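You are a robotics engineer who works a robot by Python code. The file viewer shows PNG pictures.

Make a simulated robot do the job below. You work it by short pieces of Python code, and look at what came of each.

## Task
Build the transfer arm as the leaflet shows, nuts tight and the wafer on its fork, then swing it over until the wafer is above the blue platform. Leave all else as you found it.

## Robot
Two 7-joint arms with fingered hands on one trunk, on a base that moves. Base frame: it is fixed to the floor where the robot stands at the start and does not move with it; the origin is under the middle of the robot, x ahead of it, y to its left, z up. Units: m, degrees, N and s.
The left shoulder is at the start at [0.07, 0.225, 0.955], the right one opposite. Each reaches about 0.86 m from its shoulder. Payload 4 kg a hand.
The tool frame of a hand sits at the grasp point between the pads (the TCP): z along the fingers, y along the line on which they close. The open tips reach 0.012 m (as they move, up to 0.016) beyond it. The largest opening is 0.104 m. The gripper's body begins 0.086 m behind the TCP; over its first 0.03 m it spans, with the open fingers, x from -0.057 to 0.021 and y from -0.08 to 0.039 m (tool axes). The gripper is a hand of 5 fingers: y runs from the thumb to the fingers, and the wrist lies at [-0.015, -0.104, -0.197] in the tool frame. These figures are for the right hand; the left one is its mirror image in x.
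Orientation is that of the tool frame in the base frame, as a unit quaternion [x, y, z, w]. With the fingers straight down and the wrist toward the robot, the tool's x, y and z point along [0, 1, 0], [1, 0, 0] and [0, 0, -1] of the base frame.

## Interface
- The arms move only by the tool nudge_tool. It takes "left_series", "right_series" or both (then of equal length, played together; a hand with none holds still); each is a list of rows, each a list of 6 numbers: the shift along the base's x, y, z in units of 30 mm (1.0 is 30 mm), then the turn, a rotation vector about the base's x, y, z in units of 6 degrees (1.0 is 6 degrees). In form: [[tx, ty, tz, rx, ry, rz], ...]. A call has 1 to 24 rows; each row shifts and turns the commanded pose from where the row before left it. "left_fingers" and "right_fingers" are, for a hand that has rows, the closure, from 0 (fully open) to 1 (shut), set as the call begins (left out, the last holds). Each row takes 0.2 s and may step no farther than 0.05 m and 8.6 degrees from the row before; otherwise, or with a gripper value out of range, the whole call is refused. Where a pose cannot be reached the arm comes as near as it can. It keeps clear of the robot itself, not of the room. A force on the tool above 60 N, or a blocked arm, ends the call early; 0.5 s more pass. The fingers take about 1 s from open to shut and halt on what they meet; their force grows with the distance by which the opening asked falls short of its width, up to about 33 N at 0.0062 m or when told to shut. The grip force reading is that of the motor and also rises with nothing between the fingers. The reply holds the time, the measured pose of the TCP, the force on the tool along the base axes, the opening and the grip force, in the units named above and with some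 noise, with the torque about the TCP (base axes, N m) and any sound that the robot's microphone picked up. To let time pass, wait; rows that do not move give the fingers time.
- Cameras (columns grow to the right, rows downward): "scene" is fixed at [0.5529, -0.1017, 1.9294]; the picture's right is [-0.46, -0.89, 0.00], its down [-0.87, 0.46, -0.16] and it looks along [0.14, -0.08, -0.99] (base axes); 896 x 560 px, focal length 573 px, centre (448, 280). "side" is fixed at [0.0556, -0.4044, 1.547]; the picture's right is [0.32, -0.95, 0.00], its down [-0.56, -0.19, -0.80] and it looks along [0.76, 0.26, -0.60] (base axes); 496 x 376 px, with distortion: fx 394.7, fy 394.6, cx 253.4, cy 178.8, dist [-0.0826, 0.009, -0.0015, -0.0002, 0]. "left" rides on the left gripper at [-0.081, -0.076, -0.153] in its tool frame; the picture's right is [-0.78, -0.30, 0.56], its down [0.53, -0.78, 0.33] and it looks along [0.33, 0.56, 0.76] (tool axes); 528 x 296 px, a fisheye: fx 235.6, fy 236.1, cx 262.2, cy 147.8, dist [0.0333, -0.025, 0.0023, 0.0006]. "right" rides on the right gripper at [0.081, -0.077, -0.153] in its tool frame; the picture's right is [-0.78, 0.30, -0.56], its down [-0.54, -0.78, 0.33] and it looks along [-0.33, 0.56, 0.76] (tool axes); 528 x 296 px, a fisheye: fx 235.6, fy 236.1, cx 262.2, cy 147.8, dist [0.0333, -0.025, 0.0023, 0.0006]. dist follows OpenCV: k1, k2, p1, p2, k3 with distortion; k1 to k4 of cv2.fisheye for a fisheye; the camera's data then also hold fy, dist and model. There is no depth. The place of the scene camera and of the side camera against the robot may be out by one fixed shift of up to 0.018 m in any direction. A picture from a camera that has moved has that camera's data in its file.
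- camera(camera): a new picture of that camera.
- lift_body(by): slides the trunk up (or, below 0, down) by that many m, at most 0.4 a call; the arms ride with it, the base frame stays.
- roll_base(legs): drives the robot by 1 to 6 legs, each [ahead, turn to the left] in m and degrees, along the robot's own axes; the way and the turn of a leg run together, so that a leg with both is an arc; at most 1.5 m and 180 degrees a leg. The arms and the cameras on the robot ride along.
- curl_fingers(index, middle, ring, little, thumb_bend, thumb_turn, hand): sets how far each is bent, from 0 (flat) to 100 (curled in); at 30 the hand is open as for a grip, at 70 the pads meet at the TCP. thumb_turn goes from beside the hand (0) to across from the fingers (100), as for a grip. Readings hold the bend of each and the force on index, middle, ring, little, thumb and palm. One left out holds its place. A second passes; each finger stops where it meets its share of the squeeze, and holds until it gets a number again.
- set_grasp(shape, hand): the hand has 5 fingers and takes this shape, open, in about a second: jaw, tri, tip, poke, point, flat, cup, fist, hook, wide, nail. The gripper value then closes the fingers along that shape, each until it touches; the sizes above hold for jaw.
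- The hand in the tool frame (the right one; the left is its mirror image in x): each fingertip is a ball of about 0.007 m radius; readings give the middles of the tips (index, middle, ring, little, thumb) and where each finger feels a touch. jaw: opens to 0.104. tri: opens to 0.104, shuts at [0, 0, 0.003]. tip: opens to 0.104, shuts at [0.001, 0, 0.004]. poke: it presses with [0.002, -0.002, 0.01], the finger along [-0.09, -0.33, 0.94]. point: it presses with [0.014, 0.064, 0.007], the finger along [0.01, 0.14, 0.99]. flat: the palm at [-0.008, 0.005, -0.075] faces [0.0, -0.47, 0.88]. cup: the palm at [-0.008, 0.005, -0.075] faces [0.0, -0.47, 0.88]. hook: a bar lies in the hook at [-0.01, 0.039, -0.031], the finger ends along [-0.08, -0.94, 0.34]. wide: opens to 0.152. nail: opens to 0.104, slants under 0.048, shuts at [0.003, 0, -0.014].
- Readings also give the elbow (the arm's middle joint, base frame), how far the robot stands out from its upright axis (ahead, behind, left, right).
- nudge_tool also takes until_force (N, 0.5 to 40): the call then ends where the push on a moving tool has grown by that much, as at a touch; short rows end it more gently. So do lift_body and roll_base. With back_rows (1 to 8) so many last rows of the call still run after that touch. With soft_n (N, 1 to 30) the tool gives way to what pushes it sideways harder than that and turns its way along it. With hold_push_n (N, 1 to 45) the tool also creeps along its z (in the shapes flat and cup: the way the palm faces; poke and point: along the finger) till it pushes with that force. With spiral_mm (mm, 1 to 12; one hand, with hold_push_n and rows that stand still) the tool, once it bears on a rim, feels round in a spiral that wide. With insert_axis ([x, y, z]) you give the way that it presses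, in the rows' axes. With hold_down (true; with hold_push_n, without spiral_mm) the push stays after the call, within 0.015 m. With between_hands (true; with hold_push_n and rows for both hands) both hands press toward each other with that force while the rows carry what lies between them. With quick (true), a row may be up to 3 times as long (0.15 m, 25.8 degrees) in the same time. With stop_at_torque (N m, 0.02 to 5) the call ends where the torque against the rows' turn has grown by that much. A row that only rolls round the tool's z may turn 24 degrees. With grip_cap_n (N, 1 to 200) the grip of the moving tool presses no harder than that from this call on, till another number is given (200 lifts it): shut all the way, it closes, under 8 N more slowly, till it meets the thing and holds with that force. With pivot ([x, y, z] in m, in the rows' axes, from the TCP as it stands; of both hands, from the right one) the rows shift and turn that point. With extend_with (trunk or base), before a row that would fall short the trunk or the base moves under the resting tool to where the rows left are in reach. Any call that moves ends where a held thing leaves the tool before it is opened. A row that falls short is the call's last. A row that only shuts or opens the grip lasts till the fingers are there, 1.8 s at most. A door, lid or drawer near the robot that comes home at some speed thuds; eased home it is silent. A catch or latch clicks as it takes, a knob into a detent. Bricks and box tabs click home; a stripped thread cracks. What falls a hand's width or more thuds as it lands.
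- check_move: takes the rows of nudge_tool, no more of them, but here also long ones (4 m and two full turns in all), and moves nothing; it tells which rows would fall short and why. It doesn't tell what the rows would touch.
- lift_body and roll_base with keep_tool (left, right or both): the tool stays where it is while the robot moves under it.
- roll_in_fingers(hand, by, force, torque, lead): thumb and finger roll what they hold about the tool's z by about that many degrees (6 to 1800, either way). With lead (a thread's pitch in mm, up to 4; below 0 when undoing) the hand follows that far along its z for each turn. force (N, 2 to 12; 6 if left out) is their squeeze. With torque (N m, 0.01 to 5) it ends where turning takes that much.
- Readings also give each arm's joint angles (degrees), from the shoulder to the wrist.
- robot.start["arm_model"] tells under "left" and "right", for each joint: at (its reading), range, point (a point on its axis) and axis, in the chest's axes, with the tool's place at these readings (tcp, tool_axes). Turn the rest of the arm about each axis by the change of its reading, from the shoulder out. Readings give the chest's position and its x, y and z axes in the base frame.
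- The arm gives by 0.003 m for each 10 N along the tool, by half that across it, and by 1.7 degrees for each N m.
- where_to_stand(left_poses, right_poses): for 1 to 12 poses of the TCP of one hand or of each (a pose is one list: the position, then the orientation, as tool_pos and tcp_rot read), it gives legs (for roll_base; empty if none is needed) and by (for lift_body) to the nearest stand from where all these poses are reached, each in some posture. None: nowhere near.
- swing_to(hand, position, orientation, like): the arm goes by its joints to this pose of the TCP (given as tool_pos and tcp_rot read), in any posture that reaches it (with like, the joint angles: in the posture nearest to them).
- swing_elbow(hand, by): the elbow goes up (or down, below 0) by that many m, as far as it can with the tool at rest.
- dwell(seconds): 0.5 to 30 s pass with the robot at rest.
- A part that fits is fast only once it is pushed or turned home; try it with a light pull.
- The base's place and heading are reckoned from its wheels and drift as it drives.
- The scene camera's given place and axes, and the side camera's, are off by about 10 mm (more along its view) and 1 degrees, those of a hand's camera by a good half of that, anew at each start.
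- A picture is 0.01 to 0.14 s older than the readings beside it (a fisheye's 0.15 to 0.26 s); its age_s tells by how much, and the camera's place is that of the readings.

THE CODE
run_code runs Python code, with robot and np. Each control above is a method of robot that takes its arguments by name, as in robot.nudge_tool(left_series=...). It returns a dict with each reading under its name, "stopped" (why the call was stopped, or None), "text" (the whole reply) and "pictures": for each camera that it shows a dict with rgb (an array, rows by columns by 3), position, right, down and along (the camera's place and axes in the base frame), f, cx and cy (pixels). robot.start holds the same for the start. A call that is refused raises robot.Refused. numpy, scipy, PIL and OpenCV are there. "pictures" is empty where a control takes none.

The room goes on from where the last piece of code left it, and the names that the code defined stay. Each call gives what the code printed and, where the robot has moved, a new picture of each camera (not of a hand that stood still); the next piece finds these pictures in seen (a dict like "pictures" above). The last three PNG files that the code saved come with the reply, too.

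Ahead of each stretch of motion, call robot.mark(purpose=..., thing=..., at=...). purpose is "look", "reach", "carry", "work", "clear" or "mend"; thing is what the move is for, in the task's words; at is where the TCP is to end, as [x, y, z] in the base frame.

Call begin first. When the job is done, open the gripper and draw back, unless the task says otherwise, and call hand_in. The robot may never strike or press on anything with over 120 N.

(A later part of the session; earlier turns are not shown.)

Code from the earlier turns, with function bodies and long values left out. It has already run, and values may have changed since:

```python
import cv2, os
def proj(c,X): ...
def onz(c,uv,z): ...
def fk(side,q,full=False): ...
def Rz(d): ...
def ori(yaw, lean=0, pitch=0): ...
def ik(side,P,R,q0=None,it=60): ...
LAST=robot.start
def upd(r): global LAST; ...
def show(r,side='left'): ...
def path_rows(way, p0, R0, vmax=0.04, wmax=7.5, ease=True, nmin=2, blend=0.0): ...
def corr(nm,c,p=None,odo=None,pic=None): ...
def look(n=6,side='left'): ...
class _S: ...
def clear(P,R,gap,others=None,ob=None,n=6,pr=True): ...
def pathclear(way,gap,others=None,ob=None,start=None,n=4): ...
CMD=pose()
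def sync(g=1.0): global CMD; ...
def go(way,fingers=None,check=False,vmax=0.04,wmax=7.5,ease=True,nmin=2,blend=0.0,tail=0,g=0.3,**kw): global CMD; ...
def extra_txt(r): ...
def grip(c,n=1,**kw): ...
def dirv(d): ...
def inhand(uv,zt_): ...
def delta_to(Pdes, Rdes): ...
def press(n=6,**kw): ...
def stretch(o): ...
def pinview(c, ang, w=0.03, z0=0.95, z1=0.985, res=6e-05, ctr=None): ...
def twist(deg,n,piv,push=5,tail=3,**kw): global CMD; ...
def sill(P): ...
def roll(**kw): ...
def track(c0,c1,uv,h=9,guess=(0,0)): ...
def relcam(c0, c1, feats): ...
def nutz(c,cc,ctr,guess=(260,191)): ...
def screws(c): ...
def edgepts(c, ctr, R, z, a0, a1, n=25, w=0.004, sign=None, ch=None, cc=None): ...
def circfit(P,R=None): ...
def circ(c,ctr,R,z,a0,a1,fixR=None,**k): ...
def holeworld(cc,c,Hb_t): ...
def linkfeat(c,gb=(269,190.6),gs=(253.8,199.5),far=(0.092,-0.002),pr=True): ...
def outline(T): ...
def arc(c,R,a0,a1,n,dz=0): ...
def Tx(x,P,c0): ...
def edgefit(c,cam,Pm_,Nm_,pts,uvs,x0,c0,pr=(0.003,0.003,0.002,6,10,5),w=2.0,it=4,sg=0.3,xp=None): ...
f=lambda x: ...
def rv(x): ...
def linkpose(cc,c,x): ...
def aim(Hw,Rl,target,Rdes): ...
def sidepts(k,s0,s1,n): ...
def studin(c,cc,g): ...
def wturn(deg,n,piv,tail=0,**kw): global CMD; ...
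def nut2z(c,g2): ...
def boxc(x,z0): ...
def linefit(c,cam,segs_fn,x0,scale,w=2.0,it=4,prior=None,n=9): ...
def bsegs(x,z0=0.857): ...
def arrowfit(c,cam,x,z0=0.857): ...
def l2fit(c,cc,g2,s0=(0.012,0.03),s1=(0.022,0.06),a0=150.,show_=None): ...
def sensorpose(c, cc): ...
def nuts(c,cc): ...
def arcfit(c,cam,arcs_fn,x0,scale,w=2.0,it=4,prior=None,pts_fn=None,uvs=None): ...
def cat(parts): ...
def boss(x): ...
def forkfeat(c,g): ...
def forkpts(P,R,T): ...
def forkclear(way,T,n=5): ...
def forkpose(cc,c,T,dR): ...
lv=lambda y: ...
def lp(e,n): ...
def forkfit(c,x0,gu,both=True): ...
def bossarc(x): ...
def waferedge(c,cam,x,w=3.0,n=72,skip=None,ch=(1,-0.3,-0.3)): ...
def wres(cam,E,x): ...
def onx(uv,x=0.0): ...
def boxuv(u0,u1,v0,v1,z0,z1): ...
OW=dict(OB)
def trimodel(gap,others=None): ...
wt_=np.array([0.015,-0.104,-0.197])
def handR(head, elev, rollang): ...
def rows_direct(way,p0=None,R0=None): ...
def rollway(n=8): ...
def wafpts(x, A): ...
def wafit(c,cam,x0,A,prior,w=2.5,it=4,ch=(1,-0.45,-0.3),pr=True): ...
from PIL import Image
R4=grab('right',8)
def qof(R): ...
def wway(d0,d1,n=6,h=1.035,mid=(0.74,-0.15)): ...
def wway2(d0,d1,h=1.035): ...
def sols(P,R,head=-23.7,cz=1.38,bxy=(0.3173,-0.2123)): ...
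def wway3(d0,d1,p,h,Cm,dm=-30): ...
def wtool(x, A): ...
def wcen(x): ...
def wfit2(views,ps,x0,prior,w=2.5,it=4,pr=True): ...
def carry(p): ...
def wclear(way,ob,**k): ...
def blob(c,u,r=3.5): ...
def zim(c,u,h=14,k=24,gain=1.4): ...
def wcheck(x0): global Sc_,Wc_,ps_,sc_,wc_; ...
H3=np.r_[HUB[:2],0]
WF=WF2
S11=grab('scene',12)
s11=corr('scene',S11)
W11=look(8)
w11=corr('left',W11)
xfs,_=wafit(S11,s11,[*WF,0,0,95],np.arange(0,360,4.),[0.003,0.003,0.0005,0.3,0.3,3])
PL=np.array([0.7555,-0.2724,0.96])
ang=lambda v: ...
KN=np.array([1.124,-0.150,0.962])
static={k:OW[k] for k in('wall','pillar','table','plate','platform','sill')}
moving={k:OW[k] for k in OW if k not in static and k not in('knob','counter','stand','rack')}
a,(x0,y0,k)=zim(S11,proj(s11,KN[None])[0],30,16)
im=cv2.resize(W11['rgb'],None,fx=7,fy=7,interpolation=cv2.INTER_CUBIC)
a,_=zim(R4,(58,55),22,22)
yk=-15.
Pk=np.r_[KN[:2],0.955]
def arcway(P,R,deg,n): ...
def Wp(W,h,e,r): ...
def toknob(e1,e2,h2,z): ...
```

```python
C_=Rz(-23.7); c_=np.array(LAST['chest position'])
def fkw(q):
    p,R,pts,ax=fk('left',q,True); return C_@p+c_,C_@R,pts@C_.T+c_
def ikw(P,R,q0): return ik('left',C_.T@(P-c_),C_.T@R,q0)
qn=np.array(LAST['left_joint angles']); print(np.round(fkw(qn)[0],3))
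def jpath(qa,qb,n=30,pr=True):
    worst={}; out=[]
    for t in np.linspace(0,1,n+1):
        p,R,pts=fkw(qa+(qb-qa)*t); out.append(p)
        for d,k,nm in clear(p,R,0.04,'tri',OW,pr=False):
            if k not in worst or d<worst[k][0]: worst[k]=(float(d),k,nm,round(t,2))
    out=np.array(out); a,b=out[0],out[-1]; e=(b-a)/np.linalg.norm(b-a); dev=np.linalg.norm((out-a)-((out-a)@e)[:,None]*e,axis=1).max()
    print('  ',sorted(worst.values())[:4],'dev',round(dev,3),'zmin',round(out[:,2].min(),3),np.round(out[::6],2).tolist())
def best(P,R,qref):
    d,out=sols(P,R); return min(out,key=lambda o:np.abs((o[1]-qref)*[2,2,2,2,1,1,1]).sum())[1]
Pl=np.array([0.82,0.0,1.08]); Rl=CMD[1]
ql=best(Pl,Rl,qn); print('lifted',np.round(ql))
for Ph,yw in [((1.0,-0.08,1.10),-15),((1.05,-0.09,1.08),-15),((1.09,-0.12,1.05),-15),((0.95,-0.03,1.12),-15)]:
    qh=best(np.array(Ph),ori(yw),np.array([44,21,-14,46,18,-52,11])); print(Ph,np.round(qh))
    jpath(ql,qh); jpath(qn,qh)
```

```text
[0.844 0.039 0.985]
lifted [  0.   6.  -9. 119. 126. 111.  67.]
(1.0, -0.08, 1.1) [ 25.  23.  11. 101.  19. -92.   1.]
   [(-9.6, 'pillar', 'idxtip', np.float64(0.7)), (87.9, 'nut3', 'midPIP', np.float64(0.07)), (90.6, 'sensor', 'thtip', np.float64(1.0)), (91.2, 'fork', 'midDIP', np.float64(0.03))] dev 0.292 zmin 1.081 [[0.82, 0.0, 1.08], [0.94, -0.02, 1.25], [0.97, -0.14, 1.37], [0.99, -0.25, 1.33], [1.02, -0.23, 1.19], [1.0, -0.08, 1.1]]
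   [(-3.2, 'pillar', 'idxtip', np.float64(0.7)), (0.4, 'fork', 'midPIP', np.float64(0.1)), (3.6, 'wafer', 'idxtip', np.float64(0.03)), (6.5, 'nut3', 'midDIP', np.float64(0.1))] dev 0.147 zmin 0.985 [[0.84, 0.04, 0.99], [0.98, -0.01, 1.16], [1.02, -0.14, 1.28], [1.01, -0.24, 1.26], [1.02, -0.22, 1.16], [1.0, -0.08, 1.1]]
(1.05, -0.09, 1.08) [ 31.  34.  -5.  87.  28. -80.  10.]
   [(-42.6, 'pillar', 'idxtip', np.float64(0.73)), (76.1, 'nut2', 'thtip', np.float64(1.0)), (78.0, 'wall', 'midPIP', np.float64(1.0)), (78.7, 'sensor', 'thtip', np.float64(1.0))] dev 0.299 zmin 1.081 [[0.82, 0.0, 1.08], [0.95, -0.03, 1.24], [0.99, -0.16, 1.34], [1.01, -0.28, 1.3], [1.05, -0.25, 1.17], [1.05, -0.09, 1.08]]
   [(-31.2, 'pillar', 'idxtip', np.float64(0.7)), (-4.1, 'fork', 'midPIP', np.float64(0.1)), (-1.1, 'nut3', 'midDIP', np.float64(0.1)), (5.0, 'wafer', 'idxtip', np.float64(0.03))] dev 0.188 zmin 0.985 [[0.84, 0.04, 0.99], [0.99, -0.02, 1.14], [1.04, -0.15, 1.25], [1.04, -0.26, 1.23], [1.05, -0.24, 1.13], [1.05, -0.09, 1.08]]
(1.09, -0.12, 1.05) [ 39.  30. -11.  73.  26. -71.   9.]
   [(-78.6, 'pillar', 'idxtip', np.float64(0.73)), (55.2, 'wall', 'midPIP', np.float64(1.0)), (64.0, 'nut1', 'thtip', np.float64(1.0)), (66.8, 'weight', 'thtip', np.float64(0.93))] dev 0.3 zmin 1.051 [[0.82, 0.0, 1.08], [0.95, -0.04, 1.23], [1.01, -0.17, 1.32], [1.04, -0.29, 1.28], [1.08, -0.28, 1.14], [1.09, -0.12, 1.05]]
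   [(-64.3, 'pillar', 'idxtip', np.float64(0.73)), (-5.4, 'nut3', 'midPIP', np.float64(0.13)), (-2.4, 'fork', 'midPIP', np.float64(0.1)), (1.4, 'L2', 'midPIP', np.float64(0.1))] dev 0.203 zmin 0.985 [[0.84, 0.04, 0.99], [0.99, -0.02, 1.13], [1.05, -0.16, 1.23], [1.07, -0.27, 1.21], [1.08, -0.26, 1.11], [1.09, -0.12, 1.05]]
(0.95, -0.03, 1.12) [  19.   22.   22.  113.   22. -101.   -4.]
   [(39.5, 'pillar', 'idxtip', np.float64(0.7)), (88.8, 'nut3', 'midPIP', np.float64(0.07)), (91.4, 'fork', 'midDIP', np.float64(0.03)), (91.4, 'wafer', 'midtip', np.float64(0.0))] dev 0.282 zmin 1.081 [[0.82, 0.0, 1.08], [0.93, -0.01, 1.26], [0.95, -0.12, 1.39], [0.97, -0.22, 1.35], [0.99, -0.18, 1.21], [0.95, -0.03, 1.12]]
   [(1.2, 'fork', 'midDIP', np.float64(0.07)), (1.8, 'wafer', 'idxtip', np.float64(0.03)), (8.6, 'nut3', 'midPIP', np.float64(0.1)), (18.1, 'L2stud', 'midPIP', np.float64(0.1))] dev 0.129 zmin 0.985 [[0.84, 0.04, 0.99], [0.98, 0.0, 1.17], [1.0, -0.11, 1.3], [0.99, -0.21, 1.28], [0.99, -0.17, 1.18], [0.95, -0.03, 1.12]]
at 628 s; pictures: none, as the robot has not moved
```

```python
def toknob(e1,h2,e2,h3,e3):
    return [Wp((0.725,-0.135,1.125),42,e1,-165),Wp((0.73,-0.08,1.12),h2,e2,-120),Wp((0.76,-0.03,1.13),h3,e3,-75),
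            Wp((0.89,-0.05,1.23),-24,38,-20),(Pk+[0,0,0.055],ori(yk))]
res={}
for h2,e2 in [(-5,15),(-5,5),(-15,5),(-15,-5)]:
    for h3,e3 in [(-30,-15),(-35,-5),(-40,5),(-30,5),(-45,-10)]:
        way=toknob(22,h2,e2,h3,e3)
        r=robot.check_move(left_series=rows_direct(way+[(Pk,ori(yk))]+arcway(Pk,ori(yk),91,4)))
        print((h2,e2,h3,e3),len(path_rows(way,*CMD,0.045,8.4,True,2,0.8)),r['text'][:120].replace('\n',' '))
pathclear(way,0.04,'tri',OW,n=5); print([np.round(w[0],2).tolist() for w in way])
```

```text
(-5, 15, -30, -15) 33 left hand would fall short: row 4, 5, 6, 7, 8, 9, 10 (row 4: joint 3, 5 at its end (1 is at the shoulder); short by 0.02
(-5, 15, -35, -5) 32 left hand would fall short: row 4, 5, 6, 7, 8, 9, 10 (row 4: joint 3, 5 at its end (1 is at the shoulder); short by 0.02
(-5, 15, -40, 5) 31 left hand would fall short: row 4, 5, 6, 7, 8, 9, 10 (row 4: joint 3, 5 at its end (1 is at the shoulder); short by 0.03
(-5, 15, -30, 5) 31 left hand would fall short: row 4, 5, 6, 7, 8, 9, 10 (row 4: joint 3, 5 at its end (1 is at the shoulder); short by 0.02
(-5, 15, -45, -10) 33 left hand would fall short: row 4, 5, 6, 7, 8, 9, 10 (row 4: joint 3, 5 at its end (1 is at the shoulder); short by 0.03
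(-5, 5, -30, -15) 32 left hand would fall short: row 4, 5, 6, 7, 8, 9, 10 (row 4: joint 3, 5 at its end (1 is at the shoulder); short by 0.02
(-5, 5, -35, -5) 31 left hand would fall short: row 4, 5, 6, 7, 8, 9, 10 (row 4: joint 3, 5 at its end (1 is at the shoulder); short by 0.02
(-5, 5, -40, 5) 31 left hand would fall short: row 4, 5, 6, 7, 8, 9, 10 (row 4: joint 3, 5 at its end (1 is at the shoulder); short by 0.03
(-5, 5, -30, 5) 31 left hand would fall short: row 4, 5, 6, 7, 8, 9, 10 (row 4: joint 3, 5 at its end (1 is at the shoulder); short by 0.02
(-5, 5, -45, -10) 32 left hand would fall short: row 4, 5, 6, 7, 8, 9, 10 (row 4: joint 3, 5 at its end (1 is at the shoulder); short by 0.03
(-15, 5, -30, -15) 33 left hand would fall short: row 4, 5, 6, 7, 8, 9, 10 (row 4: joint 3, 5 at its end (1 is at the shoulder); short by 0.02
(-15, 5, -35, -5) 32 left hand would fall short: row 4, 5, 6, 7, 8, 9, 10 (row 4: joint 3, 5 at its end (1 is at the shoulder); short by 0.02
(-15, 5, -40, 5) 31 left hand would fall short: row 4, 5, 6, 7, 8, 9, 10 (row 4: joint 3, 5 at its end (1 is at the shoulder); short by 0.03
(-15, 5, -30, 5) 31 left hand would fall short: row 4, 5, 6, 7, 8, 9, 10 (row 4: joint 3, 5 at its end (1 is at the shoulder); short by 0.02
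(-15, 5, -45, -10) 33 left hand would fall short: row 4, 5, 6, 7, 8, 9, 10 (row 4: joint 3, 5 at its end (1 is at the shoulder); short by 0.03
(-15, -5, -30, -15) 32 left hand would fall short: row 4, 5, 6, 7, 8, 9, 10 (row 4: joint 3, 5 at its end (1 is at the shoulder); short by 0.02
(-15, -5, -35, -5) 31 left hand would fall short: row 4, 5, 6, 7, 8, 9, 10 (row 4: joint 3, 5 at its end (1 is at the shoulder); short by 0.02
(-15, -5, -40, 5) 31 left hand would fall short: row 4, 5, 6, 7, 8, 9, 10 (row 4: joint 3, 5 at its end (1 is at the shoulder); short by 0.03
(-15, -5, -30, 5) 31 left hand would fall short: row 4, 5, 6, 7, 8, 9, 10 (row 4: joint 3, 5 at its end (1 is at the shoulder); short by 0.02
(-15, -5, -45, -10) 32 left hand would fall short: row 4, 5, 6, 7, 8, 9, 10 (row 4: joint 3, 5 at its end (1 is at the shoulder); short by 0.03
[(16.6, 'wafer', 'idxtip', [0.854, 0.033, 1.012]), (16.9, 'pillar', 'idxPIP', [1.124, -0.15, 1.01]), (38.1, 'wall', 'midPIP', [1.124, -0.15, 1.01]), (38.7, 'fork', 'midtip', [0.866, 0.026, 1.038]), (39.3, 'knob', 'thtip', [1.124, -0.15, 1.01])]
[[0.88, 0.01, 1.08], [0.93, -0.16, 1.17], [0.89, -0.21, 1.17], [1.02, -0.14, 1.07], [1.12, -0.15, 1.01]]
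at 628 s; pictures: scene, side
```

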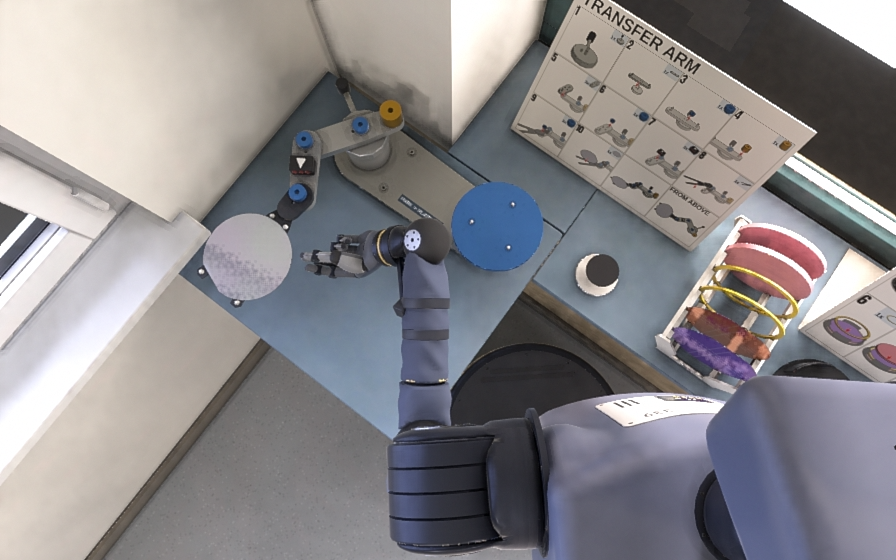

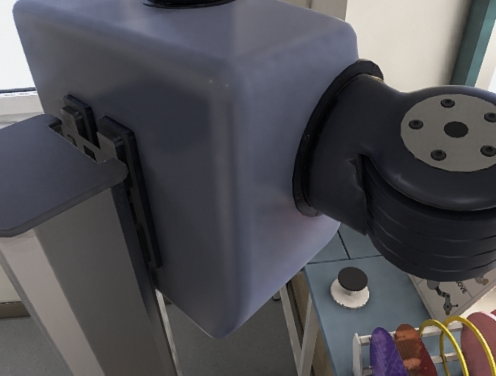

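```python
def bestb(P,R,qref,sgn):
    d,out=sols(P,R); out=[o for o in out if np.sign(o[1][5])==sgn]
    return min(out,key=lambda o:np.abs((o[1]-qref)*[0,1,2,0,0,0,0]).sum())[1] if out else None
for A in [Wp((0.73,-0.09,1.16),28,15,-120),Wp((0.72,-0.06,1.15),20,10,-100),Wp((0.73,-0.10,1.15),35,20,-140)]:
  qa=bestb(*A,np.array([0,10,0,0,0,0,0]),1); print('A',np.round(A[0],3),np.round(qa))
  for B in [Wp((0.82,-0.02,1.22),-15,40,-10),Wp((0.86,-0.03,1.24),-15,48,0),Wp((0.80,0.0,1.2),-15,33,-20)]:
    qb=bestb(*B,np.array([0,22,-10,0,0,0,0]),-1); print(' B',np.round(B[0],3),np.round(qb)); jpath(qa,qb)
```

```text
A [ 0.935 -0.007  1.133] [-10.  17.   0. 122. 134.  70.   0.]
 B [ 0.958 -0.078  1.054] [  2.  55.  -9. 114.  25. -57.  51.]
   [(51.8, 'sensor', 'midtip', np.float64(1.0)), (54.2, 'pillar', 'midtip', np.float64(0.67)), (66.7, 'nut2', 'midtip', np.float64(1.0)), (71.4, 'nut3', 'thtip', np.float64(1.0))] dev 0.248 zmin 1.055 [[0.94, -0.01, 1.13], [0.95, -0.07, 1.26], [0.93, -0.18, 1.29], [0.9, -0.24, 1.22], [0.92, -0.21, 1.11], [0.96, -0.08, 1.06]]
 B [ 0.973 -0.076  1.053] [ 11.  48.  -8. 107.  32. -69.  28.]
   [(28.9, 'pillar', 'idxtip', np.float64(0.67)), (49.3, 'sensor', 'midtip', np.float64(1.0)), (56.3, 'nut2', 'midtip', np.float64(1.0)), (64.6, 'nut3', 'thtip', np.float64(1.0))] dev 0.256 zmin 1.054 [[0.94, -0.01, 1.13], [0.96, -0.08, 1.26], [0.94, -0.19, 1.29], [0.93, -0.25, 1.22], [0.94, -0.21, 1.11], [0.97, -0.08, 1.05]]
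 B [ 0.957 -0.069  1.057] [ -7.  59.  -8. 116.  15. -47.  71.]
   [(50.1, 'sensor', 'midtip', np.float64(1.0)), (67.3, 'nut3', 'thtip', np.float64(1.0)), (67.7, 'nut2', 'midtip', np.float64(1.0)), (69.6, 'fork', 'thtip', np.float64(1.0))] dev 0.231 zmin 1.058 [[0.94, -0.01, 1.13], [0.95, -0.06, 1.25], [0.92, -0.16, 1.28], [0.9, -0.22, 1.21], [0.91, -0.19, 1.11], [0.96, -0.07, 1.06]]
A [ 0.938 -0.015  1.132] [-15.  22.   2. 123. 135.  60. -15.]
 B [ 0.958 -0.078  1.054] [  2.  55.  -9. 114.  25. -57.  51.]
   [(51.8, 'sensor', 'midtip', np.float64(1.0)), (63.8, 'pillar', 'midtip', np.float64(0.63)), (66.7, 'nut2', 'midtip', np.float64(1.0)), (71.4, 'nut3', 'thtip', np.float64(1.0))] dev 0.227 zmin 1.055 [[0.94, -0.01, 1.13], [0.95, -0.09, 1.24], [0.92, -0.19, 1.26], [0.89, -0.24, 1.19], [0.91, -0.2, 1.1], [0.96, -0.08, 1.06]]
 B [ 0.973 -0.076  1.053] [ 11.  48.  -8. 107.  32. -69.  28.]
   [(40.4, 'pillar', 'idxtip', np.float64(0.67)), (49.3, 'sensor', 'midtip', np.float64(1.0)), (56.3, 'nut2', 'midtip', np.float64(1.0)), (64.6, 'nut3', 'thtip', np.float64(1.0))] dev 0.233 zmin 1.054 [[0.94, -0.01, 1.13], [0.96, -0.1, 1.24], [0.93, -0.2, 1.25], [0.92, -0.24, 1.19], [0.94, -0.2, 1.1], [0.97, -0.08, 1.05]]
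 B [ 0.957 -0.069  1.057] [ -7.  59.  -8. 116.  15. -47.  71.]
   [(50.1, 'sensor', 'midtip', np.float64(1.0)), (67.3, 'nut3', 'thtip', np.float64(1.0)), (67.7, 'nut2', 'midtip', np.float64(1.0)), (69.6, 'fork', 'thtip', np.float64(1.0))] dev 0.211 zmin 1.058 [[0.94, -0.01, 1.13], [0.94, -0.08, 1.24], [0.91, -0.17, 1.25], [0.89, -0.22, 1.18], [0.91, -0.18, 1.1], [0.96, -0.07, 1.06]]
A [0.916 0.017 1.109] [ -9.  12.   1. 121. 131.  75.  21.]
 B [ 0.958 -0.078  1.054] [  2.  55.  -9. 114.  25. -57.  51.]
   [(51.6, 'pillar', 'midtip', np.float64(0.67)), (51.8, 'sensor', 'midtip', np.float64(1.0)), (61.1, 'fork', 'midPIP', np.float64(0.0)), (62.2, 'nut3', 'midDIP', np.float64(0.0))] dev 0.258 zmin 1.055 [[0.92, 0.02, 1.11], [0.95, -0.05, 1.25], [0.93, -0.16, 1.29], [0.91, -0.24, 1.23], [0.92, -0.21, 1.12], [0.96, -0.08, 1.06]]
 B [ 0.973 -0.076  1.053] [ 11.  48.  -8. 107.  32. -69.  28.]
   [(25.7, 'pillar', 'idxtip', np.float64(0.67)), (49.3, 'sensor', 'midtip', np.float64(1.0)), (56.3, 'nut2', 'midtip', np.float64(1.0)), (61.1, 'fork', 'midPIP', np.float64(0.0))] dev 0.266 zmin 1.054 [[0.92, 0.02, 1.11], [0.96, -0.06, 1.25], [0.95, -0.18, 1.29], [0.93, -0.25, 1.23], [0.94, -0.22, 1.11], [0.97, -0.08, 1.05]]
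 B [ 0.957 -0.069  1.057] [ -7.  59.  -8. 116.  15. -47.  71.]
   [(50.1, 'sensor', 'midtip', np.float64(1.0)), (61.1, 'fork', 'midPIP', np.float64(0.0)), (62.2, 'nut3', 'midDIP', np.float64(0.0)), (62.9, 'wafer', 'midPIP', np.float64(0.0))] dev 0.245 zmin 1.058 [[0.92, 0.02, 1.11], [0.94, -0.03, 1.24], [0.92, -0.14, 1.29], [0.9, -0.22, 1.22], [0.91, -0.19, 1.11], [0.96, -0.07, 1.06]]
at 628 s; pictures: none, as the robot has not moved
```

```python
for A in [Wp((0.73,-0.06,1.125),5,5,-100),Wp((0.75,-0.04,1.13),8,5,-100)]:
  qa=bestb(*A,np.array([0,15,0,0,0,0,0]),1); print('A',np.round(A[0],3),np.round(qa))
  for B in [Wp((0.79,-0.01,1.18),-32,25,-45),Wp((0.80,0.0,1.19),-28,30,-35),Wp((0.78,0.0,1.17),-35,18,-50)]:
    qb=bestb(*B,np.array([0,25,-5,0,0,0,0]),-1); print(' B',np.round(B[0],3),np.round(qb)); jpath(qa,qb)
A=Wp((0.73,-0.06,1.125),5,5,-100)
way=[Wp((0.735,-0.14,1.125),50,25,-170),Wp((0.725,-0.10,1.13),28,13,-135),A]
pathclear(way,0.04,'tri',OW,n=5); go(way,check=True,vmax=0.04,wmax=8,blend=0.8)
```

```text
A [ 0.953 -0.072  1.127] [-15.  22.   1. 118. 134.  42. -14.]
 B [ 0.935 -0.142  1.074] [ -9.  49.  -4. 115.  25. -33.  70.]
   [(72.0, 'nut3', 'litMCP', np.float64(0.0)), (80.4, 'fork', 'litMCP', np.float64(0.0)), (81.7, 'L2stud', 'litMCP', np.float64(0.0)), (83.3, 'pillar', 'idxtip', np.float64(0.7))] dev 0.137 zmin 1.075 [[0.95, -0.07, 1.13], [0.95, -0.12, 1.2], [0.92, -0.17, 1.21], [0.9, -0.21, 1.18], [0.9, -0.2, 1.12], [0.94, -0.14, 1.08]]
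 B [ 0.944 -0.113  1.063] [ -8.  55.  -5. 114.  26. -37.  67.]
   [(72.0, 'nut3', 'litMCP', np.float64(0.0)), (75.3, 'sensor', 'litPIP', np.float64(1.0)), (80.4, 'fork', 'litMCP', np.float64(0.0)), (81.7, 'L2stud', 'litMCP', np.float64(0.0))] dev 0.148 zmin 1.063 [[0.95, -0.07, 1.13], [0.95, -0.12, 1.2], [0.92, -0.18, 1.21], [0.9, -0.21, 1.17], [0.91, -0.19, 1.1], [0.94, -0.11, 1.06]]
 B [ 0.928 -0.148  1.092] [-12.  53.  -5. 116.  17. -22.  85.]
   [(72.0, 'nut3', 'litMCP', np.float64(0.0)), (80.4, 'fork', 'litMCP', np.float64(0.0)), (81.7, 'L2stud', 'litMCP', np.float64(0.0)), (89.7, 'sensor', 'litPIP', np.float64(0.0))] dev 0.122 zmin 1.092 [[0.95, -0.07, 1.13], [0.94, -0.11, 1.2], [0.92, -0.16, 1.22], [0.9, -0.19, 1.19], [0.9, -0.19, 1.13], [0.93, -0.15, 1.09]]
A [ 0.973 -0.041  1.132] [-13.  29.   1. 116. 136.  46.  -9.]
 B [ 0.935 -0.142  1.074] [ -9.  49.  -4. 115.  25. -33.  70.]
   [(64.1, 'nut3', 'litMCP', np.float64(0.0)), (72.8, 'L2stud', 'litMCP', np.float64(0.0)), (76.1, 'fork', 'litMCP', np.float64(0.0)), (82.6, 'sensor', 'litPIP', np.float64(0.0))] dev 0.139 zmin 1.075 [[0.97, -0.04, 1.13], [0.96, -0.09, 1.2], [0.93, -0.16, 1.22], [0.91, -0.2, 1.18], [0.91, -0.19, 1.12], [0.94, -0.14, 1.08]]
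 B [ 0.944 -0.113  1.063] [ -8.  55.  -5. 114.  26. -37.  67.]
   [(64.1, 'nut3', 'litMCP', np.float64(0.0)), (72.8, 'L2stud', 'litMCP', np.float64(0.0)), (75.3, 'sensor', 'litPIP', np.float64(1.0)), (76.1, 'fork', 'litMCP', np.float64(0.0))] dev 0.153 zmin 1.063 [[0.97, -0.04, 1.13], [0.96, -0.1, 1.21], [0.93, -0.16, 1.22], [0.91, -0.2, 1.17], [0.91, -0.18, 1.11], [0.94, -0.11, 1.06]]
 B [ 0.928 -0.148  1.092] [-12.  53.  -5. 116.  17. -22.  85.]
   [(64.1, 'nut3', 'litMCP', np.float64(0.0)), (72.8, 'L2stud', 'litMCP', np.float64(0.0)), (76.1, 'fork', 'litMCP', np.float64(0.0)), (82.6, 'sensor', 'litPIP', np.float64(0.0))] dev 0.125 zmin 1.092 [[0.97, -0.04, 1.13], [0.96, -0.09, 1.21], [0.93, -0.14, 1.22], [0.91, -0.19, 1.19], [0.9, -0.19, 1.14], [0.93, -0.15, 1.09]]
[(15.7, 'wafer', 'idxtip', [0.851, 0.036, 1.014]), (45.8, 'fork', 'midtip', [0.859, 0.033, 1.042]), (50.1, 'nut3', 'midDIP', [0.902, 0.008, 1.094]), (52.4, 'tine1', 'midtip', [0.854, 0.035, 1.023]), (60.6, 'L2stud', 'midDIP', [0.906, 0.006, 1.097])]
16 rows: every row is in reach
left fingertips at the last pose, as now bent (base frame): [[0.968, -0.055, 1.131], [0.966, -0.059, 1.114], [0.9, -0.053, 1.101], [0.894, -0.053, 1.091], [0.946, -0.09, 1.13]]
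at 628 s; pictures: scene, side
```

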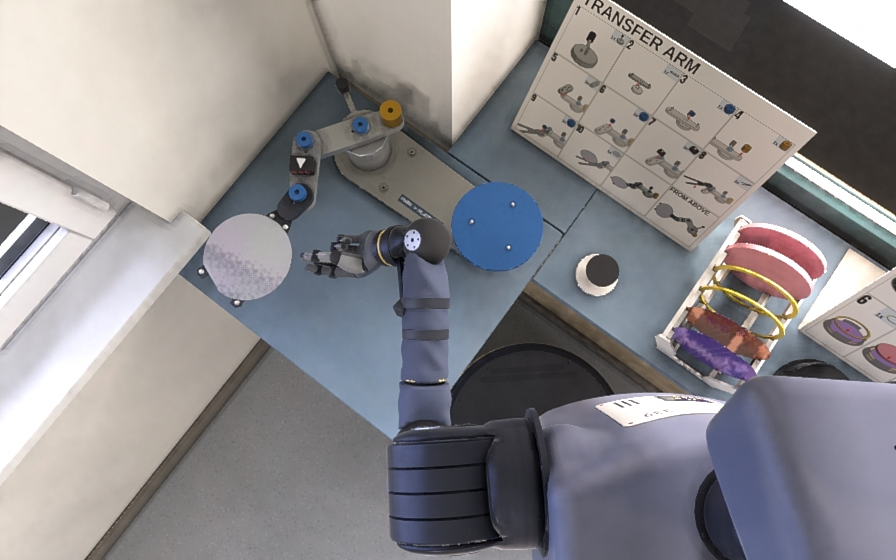

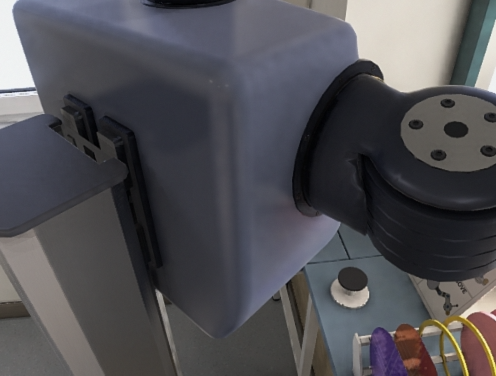

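```python
way=[Wp((0.725,-0.15,1.125),50,25,-170),Wp((0.725,-0.10,1.13),28,13,-135),A]
pathclear(way,0.045,'tri',OW,n=5)
robot.mark(purpose='reach',thing='crank knob of the transfer arm',at=[float(x) for x in Pk])
go(way,fingers=0.58,vmax=0.04,wmax=8,blend=0.8)
qa=np.array(LAST['left_joint angles'])
for B in [Wp((0.79,-0.01,1.18),-32,25,-45),Wp((0.78,-0.02,1.16),-38,15,-55),Wp((0.78,-0.03,1.16),-42,10,-60)]:
    qb=bestb(*B,np.array([0,25,-5,0,0,0,0]),-1); print(' B',np.round(B[0],3),np.round(qb)); jpath(qa,qb)
```

```text
[(20.3, 'wafer', 'idxtip', [0.848, 0.033, 1.014]), (50.1, 'fork', 'midDIP', [0.885, 0.009, 1.085]), (50.9, 'nut3', 'midDIP', [0.903, 0.002, 1.098]), (57.0, 'tine1', 'midtip', [0.846, 0.035, 1.004]), (61.2, 'L2stud', 'midDIP', [0.907, 0.0, 1.101])]
t 631.9 stop: None | pos [ 0.9507 -0.074   1.1251] yaw/lean/pitch [ 58.54  92.09 -11.3 ] F [0.2, -0.3, -0.1] M [0.01, -0.01, -0.01] gap 0.0438 grip 0.1
   q [-5.5, 53.3, -27.3, 118.4, 134.9, 67.3, 15.1] elbow [0.5744, 0.2058, 1.1774] ff [0.1, 0.1, 0.0, 0.0, 0.1, 0.0] chest z 1.38
   meas-cmd mm [-2.2 -1.5 -1.5] deg [-0.32  0.07  0.18]
   > left joints allow a turn about the tool's z of: [360.0, -30.0]
 B [ 0.935 -0.142  1.074] [ -9.  49.  -4. 115.  25. -33.  70.]
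   [(73.0, 'nut3', 'litMCP', np.float64(0.0)), (79.3, 'pillar', 'midtip', np.float64(0.67)), (80.9, 'fork', 'litMCP', np.float64(0.0)), (82.7, 'L2stud', 'litMCP', np.float64(0.0))] dev 0.16 zmin 1.075 [[0.95, -0.07, 1.13], [0.94, -0.14, 1.2], [0.9, -0.2, 1.22], [0.88, -0.23, 1.19], [0.89, -0.21, 1.13], [0.94, -0.14, 1.08]]
 B [ 0.923 -0.179  1.096] [-10.  44.  -4. 115.  29. -22.  69.]
   [(73.0, 'nut3', 'litMCP', np.float64(0.0)), (77.8, 'pillar', 'idxtip', np.float64(0.8)), (80.9, 'fork', 'litMCP', np.float64(0.0)), (82.7, 'L2stud', 'litMCP', np.float64(0.0))] dev 0.131 zmin 1.096 [[0.95, -0.07, 1.13], [0.94, -0.13, 1.2], [0.91, -0.18, 1.23], [0.89, -0.22, 1.21], [0.89, -0.22, 1.15], [0.92, -0.18, 1.1]]
 B [ 0.915 -0.203  1.117] [ -8.  43.  -5. 115.  34. -17.  68.]
   [(72.5, 'pillar', 'idxtip', np.float64(0.87)), (73.0, 'nut3', 'litMCP', np.float64(0.0)), (80.9, 'fork', 'litMCP', np.float64(0.0)), (82.7, 'L2stud', 'litMCP', np.float64(0.0))] dev 0.112 zmin 1.118 [[0.95, -0.07, 1.13], [0.94, -0.13, 1.2], [0.91, -0.18, 1.23], [0.89, -0.22, 1.22], [0.89, -0.23, 1.17], [0.92, -0.2, 1.12]]
at 632 s; pictures: scene, left, side
```

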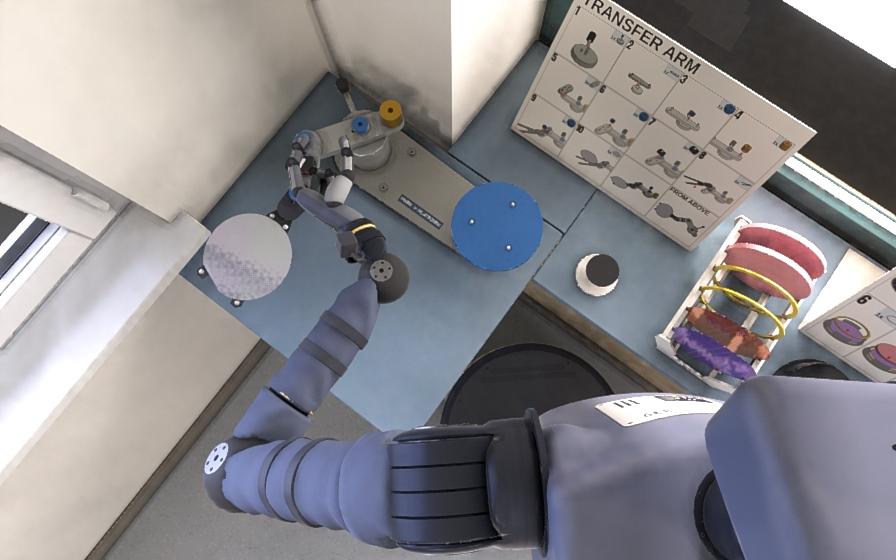

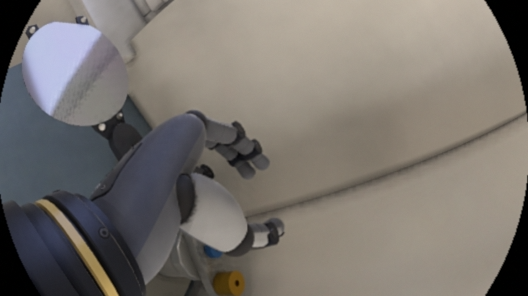

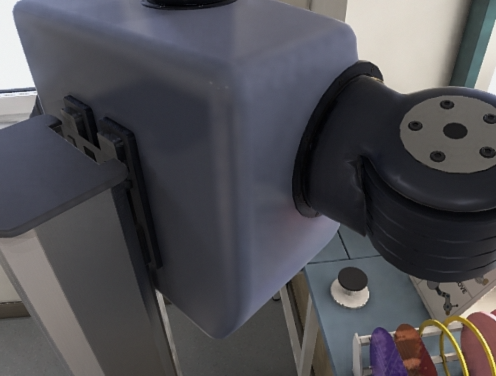

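```python
B=Wp((0.79,-0.01,1.195),-33,24,-47)
qb=bestb(*B,np.array([0,45,-12,0,0,0,0]),-1); print(np.round(B[0],3),np.round(qb)); jpath(qa,qb)
try:
    r=upd(robot.swing_to(hand='left',position=[float(x) for x in B[0]],orientation=qof(B[1]),like=[float(x) for x in qb])); sync(1.0); show(r); extra_txt(r)
except robot.Refused as e: print('refused',e)
Ph=Pk+[0,0,0.045]
way=[Wp((0.90,-0.06,1.25),-21,43,-15),(Ph,ori(yk))]
print([np.round(w[0],3) for w in way]); pathclear(way,0.044,'tri',OW,n=5)
r=robot.check_move(left_series=rows_direct(way+[(Pk,ori(yk))]+arcway(Pk,ori(yk),93,6))); print(r['text'][:200])
```

```text
[ 0.935 -0.147  1.094] [ -7.  58.  -9. 117.  20. -30.  85.]
   [(73.0, 'nut3', 'litMCP', np.float64(0.0)), (80.9, 'fork', 'litMCP', np.float64(0.0)), (82.7, 'L2stud', 'litMCP', np.float64(0.0)), (84.0, 'pillar', 'midDIP', np.float64(0.67))] dev 0.15 zmin 1.095 [[0.95, -0.07, 1.13], [0.94, -0.14, 1.21], [0.89, -0.2, 1.23], [0.87, -0.23, 1.19], [0.88, -0.21, 1.13], [0.93, -0.15, 1.09]]
t 635.1 stop: None | pos [ 0.9353 -0.1473  1.093 ] yaw/lean/pitch [ 4.39 43.92 14.54] F [0.4, 0.0, 0.7] M [0.01, -0.04, 0.0] gap 0.0438 grip 0.0
   q [-7.0, 56.4, -7.7, 116.9, 22.2, -31.2, 81.7] elbow [0.5785, 0.2174, 1.1906] ff [0.1, 0.0, 0.1, 0.0, 0.0, 0.1] chest z 1.3804
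[array([ 1.023, -0.132,  1.078]), array([ 1.124, -0.15 ,  1.   ])]
[(16.6, 'pillar', 'idxPIP', [1.124, -0.15, 1.0]), (30.9, 'knob', 'thtip', [1.124, -0.15, 1.0]), (35.2, 'nut1', 'thtip', [1.093, -0.145, 1.024]), (37.6, 'wall', 'midPIP', [1.124, -0.15, 1.0]), (42.6, 'hub', 'thtip', [1.124, -0.15, 1.0])]
every row is in reach
left fingertips at the last pose, as now bent (base frame): [[1.041, -0.016, 0.952], [1.025, -0.013, 0.952], [1.001, -0.044, 1.012], [0.99, -0.043, 1.018], [1.021, -0.072, 0.953]
at 635 s; pictures: scene, left, side
```

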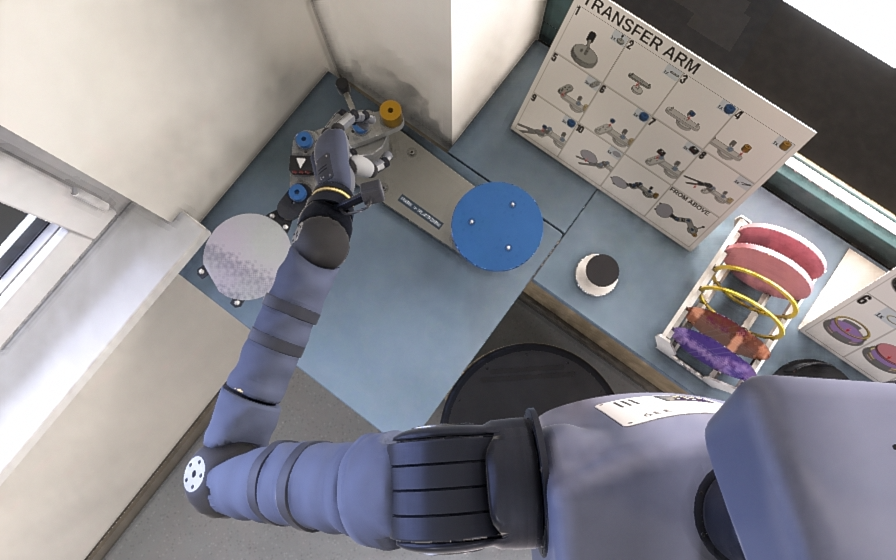

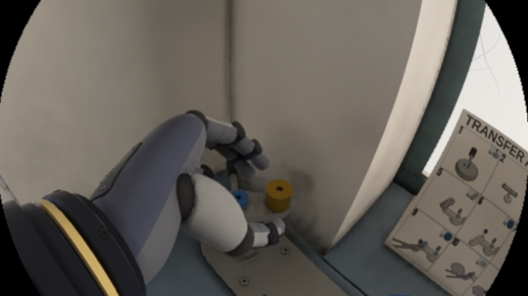

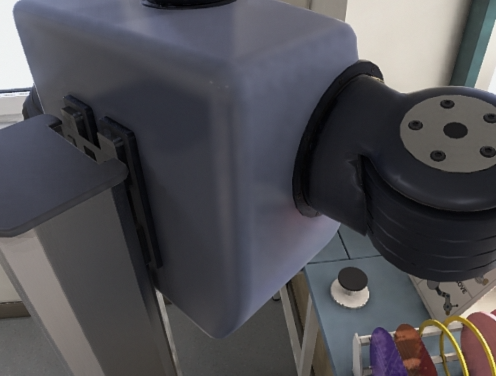

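```python
pathclear(arcway(Pk,ori(yk),93,12),0.02,'tri',static,start=(Pk,ori(yk)),n=4)
clear(Pk,ori(yk),0.044,'tri',moving); clear(Pk,ori(yk),0.02,'tri',moving)
Ph=Pk+[0,0,0.028]
way=[Wp((0.90,-0.055,1.25),-21,43,-15),(Pk+[-0.012,0.006,0.06],ori(yk)),(Ph,ori(yk))]
pathclear(way,0.044,'tri',OW,n=6)
go(way,vmax=0.032,wmax=7,blend=0.8,tail=1)
K1=look(8); k1=corr('left',K1)
im=cv2.resize(K1['rgb'],None,fx=5,fy=5,interpolation=cv2.INTER_CUBIC); im=np.clip(im*1.5,0,255).astype(np.uint8)
for z in (0.962,):
    for q in proj(k1,np.array([np.r_[KN[:2],z]+0.0105*dirv(t) for t in range(0,360,20)])): cv2.circle(im,(int((q[0]+0.5)*5),int((q[1]+0.5)*5)),2,(255,0,0),-1)
Image.fromarray(im[500:1300,900:1900]).save('a.png')
```

```text
[(20.5, 'wall', 'midPIP', [1.114, -0.1, 0.955]), (21.6, 'pillar', 'cam', [1.114, -0.1, 0.955]), (75.2, 'plate', 'thtip', [1.104, -0.082, 0.955]), (87.0, 'table', 'idxtip', [1.124, -0.145, 0.955])]
[(-0.5, 'lever', 'thtip'), (18.2, 'hub', 'thtip'), (34.6, 'L1', 'thIP'), (44.1, 'nut1', 'thIP'), (64.6, 'weight', 'thMCP'), (78.0, 'L2', 'thIP')]
[(-0.5, 'lever', 'thtip'), (26.0, 'hub', 'thIP'), (43.5, 'L1', 'thIP'), (49.6, 'nut1', 'thMCP'), (67.7, 'weight', 'thMCP'), (81.3, 'nut2', 'palm')]
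[(16.6, 'pillar', 'idxPIP', [1.124, -0.15, 0.983]), (17.2, 'knob', 'thtip', [1.124, -0.15, 0.983]), (27.5, 'lever', 'thtip', [1.124, -0.15, 0.983]), (29.1, 'hub', 'thtip', [1.124, -0.15, 0.983]), (37.6, 'wall', 'midPIP', [1.124, -0.15, 0.983]), (39.7, 'nut1', 'thtip', [1.092, -0.14, 1.029])]
t 637.9 stop: None | pos [ 1.1239 -0.1492  0.9813] yaw/lean/pitch [-15.44   0.02  -0.16] F [0.0, -0.9, -0.4] M [0.01, -0.01, 0.01] gap 0.0438 grip 0.0
   q [51.6, 33.5, -44.2, 50.6, 41.7, -49.9, 18.3] elbow [0.7527, 0.0288, 1.2155] ff [0.0, 0.1, 0.0, 0.0, 0.0, 0.0] chest z 1.3804
   meas-cmd mm [-0.1  0.8 -1.7] deg [ 0.02  0.16 -0.44]
   > left joints allow a turn about the tool's z of: [40.0, -60.0]
at 638 s; pictures: scene, left, side, a.png
```

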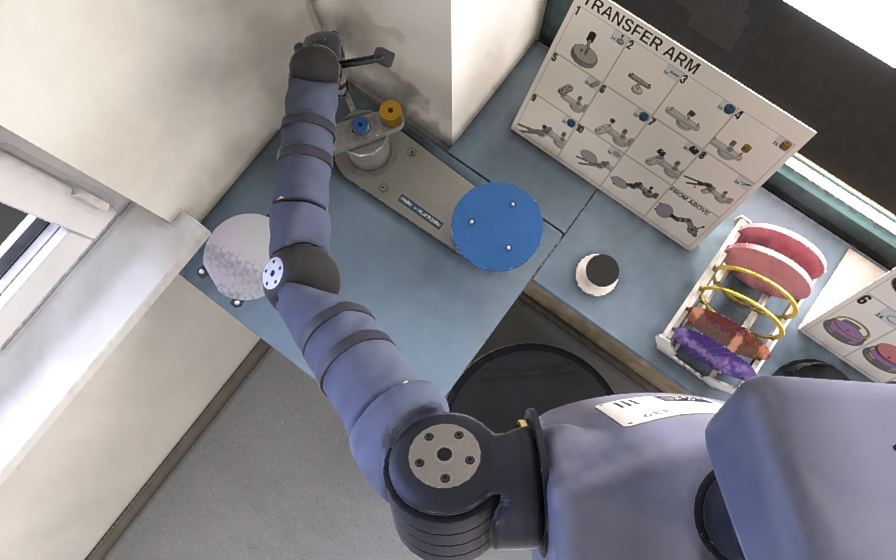

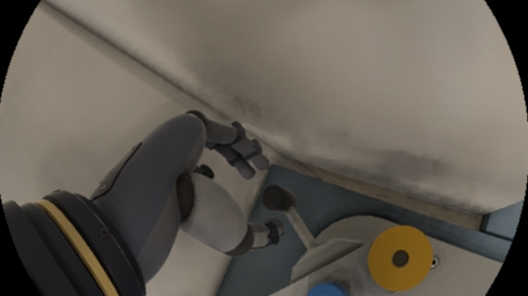

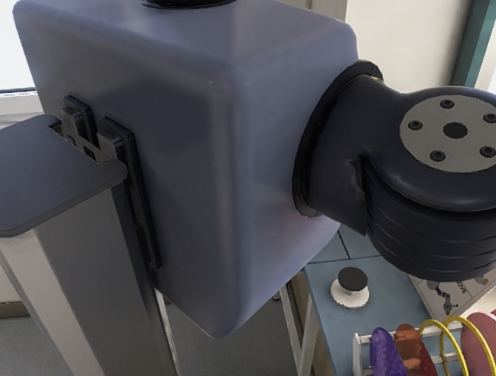

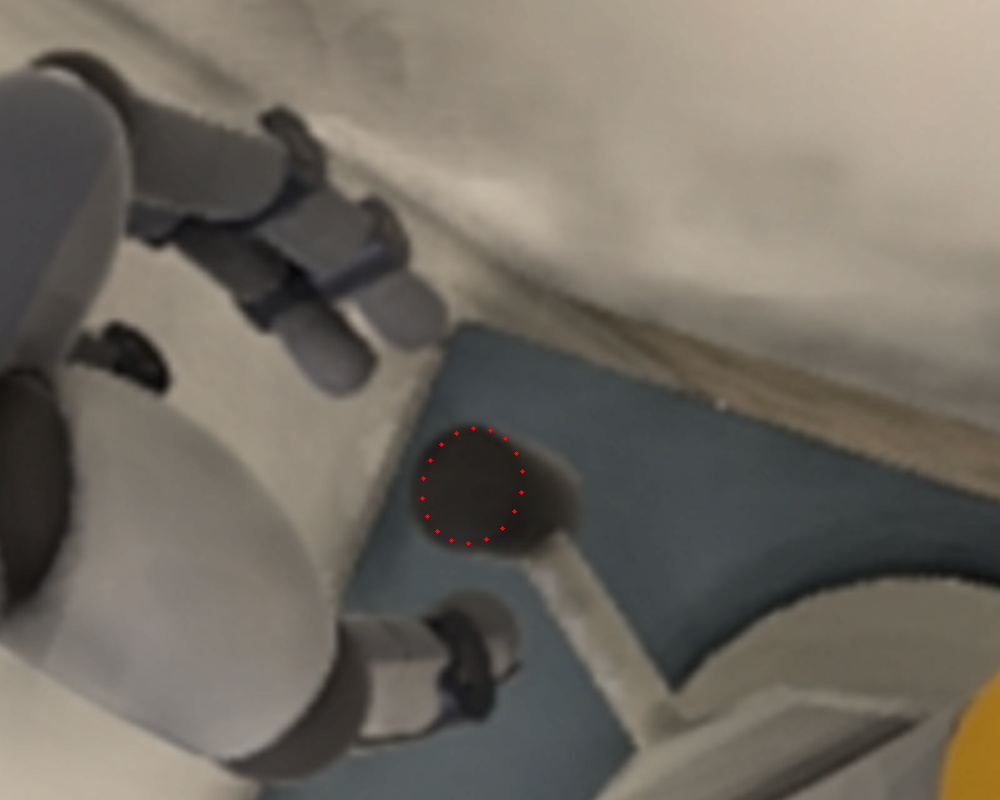

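```python
nrm=dirv(ang(KN-H3)+90)
zs=[]
for u in [(548,548),(655,718),(600,630)]:
    px=np.array([(u[0]+900)/5-0.5,(u[1]+500)/5-0.5]); d=onz(k1,px,0.9)-k1['position']; t=((KN-k1['position'])@nrm)/(d@nrm); q=k1['position']+t*d; zs.append(q[2]); print(np.round(q,4))
kc=onz(k1,np.array([(468+900)/5-0.5,(487+500)/5-0.5]),0.962); print('knob top centre',np.round(kc,4))
zl=np.mean(zs)+0.004; print('lever top',zl)
zk=max(0.9525,zl+0.011+0.003); print('tcp z',zk)
if zk<0.958:
    Rk2=ori(yk); Pk=np.r_[kc[:2],zk]-Rk2@np.array([0.001,0.001,0])
    go([(Pk,Rk2)],vmax=0.008,until_force=4)
    if not LAST['stopped']:
        r=grip(1.0,n=5,grip_cap_n=14); sync(1.0)
```

```text
[ 1.1125 -0.1491  0.9445]
[ 1.0741 -0.1462  0.9453]
[ 1.0935 -0.1477  0.9446]
knob top centre [ 1.1243 -0.1493  0.962 ]
lever top 0.9487866344313992
tcp z 0.9627866344313992
at 638 s; pictures: none, as the robot has not moved
```

```python
yk=-19.; Rk2=ori(yk); Pk=np.r_[kc[:2],0.9595]-Rk2@np.array([0.001,0.001,0])
clear(Pk,Rk2,0.044,'tri',static)
go([(Pk,Rk2)],vmax=0.008,until_force=3)
r=grip(1.0,n=5,grip_cap_n=13); sync(1.0)
K2=look(6); k2=corr('left',K2)
im=cv2.resize(K2['rgb'],None,fx=5,fy=5,interpolation=cv2.INTER_CUBIC); im=np.clip(im*1.5,0,255).astype(np.uint8)
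Image.fromarray(im[500:1300,900:1900]).save('a.png')
```

```text
[(15.5, 'pillar', 'idxPIP'), (37.8, 'wall', 'litMCP'), (79.0, 'plate', 'thtip'), (91.5, 'table', 'idxtip'), (224.5, 'platform', 'cam'), (319.7, 'sill', 'cuff')]
t 639.5 stop: None | pos [ 1.1221 -0.1492  0.9602] yaw/lean/pitch [-18.96  -0.2   -0.28] F [-0.4, 0.5, -0.1] M [-0.01, 0.01, 0.02] gap 0.0438 grip 0.0
   q [50.8, 32.3, -44.1, 46.6, 44.9, -46.1, 11.5] elbow [0.7504, 0.0245, 1.2115] ff [0.1, 0.0, 0.0, 0.0, 0.0, 0.0] chest z 1.3804
   meas-cmd mm [-0.9  0.7  0.7] deg [0.28 0.2  0.04]
   > left joints allow a turn about the tool's z of: [30.0, -70.0]
t 642.2 stop: None | pos [ 1.1221 -0.149   0.9599] yaw/lean/pitch [-18.96  -0.2   -0.28] F [-0.3, -0.2, 0.2] M [0.01, -0.03, 0.02] gap 0.0179 grip 12.9
   q [50.8, 32.3, -44.1, 46.7, 44.9, -46.1, 11.6] elbow [0.7504, 0.0245, 1.2115] ff [5.4, 4.3, 0.1, 0.1, 11.7, 0.1] chest z 1.3804
   tips [[-0.0087, 0.0153, 0.0042], [0.0085, 0.0173, 0.0028], [0.0255, -0.0079, -0.0634], [0.0355, -0.0075, -0.0682], [-0.0004, -0.0152, 0.0032]]
   > left_mean force: [0.13, -0.15, -0.02]
   > left_touch: [[-0.0072, 0.0117, 0.0039], [0.0057, 0.0133, 0.0034], -, -, [0.0004, -0.0093, 0.003]]
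   > left joints allow a turn about the tool's z of: [30.0, -70.0]
at 642 s; pictures: scene, left, side, a.png
```

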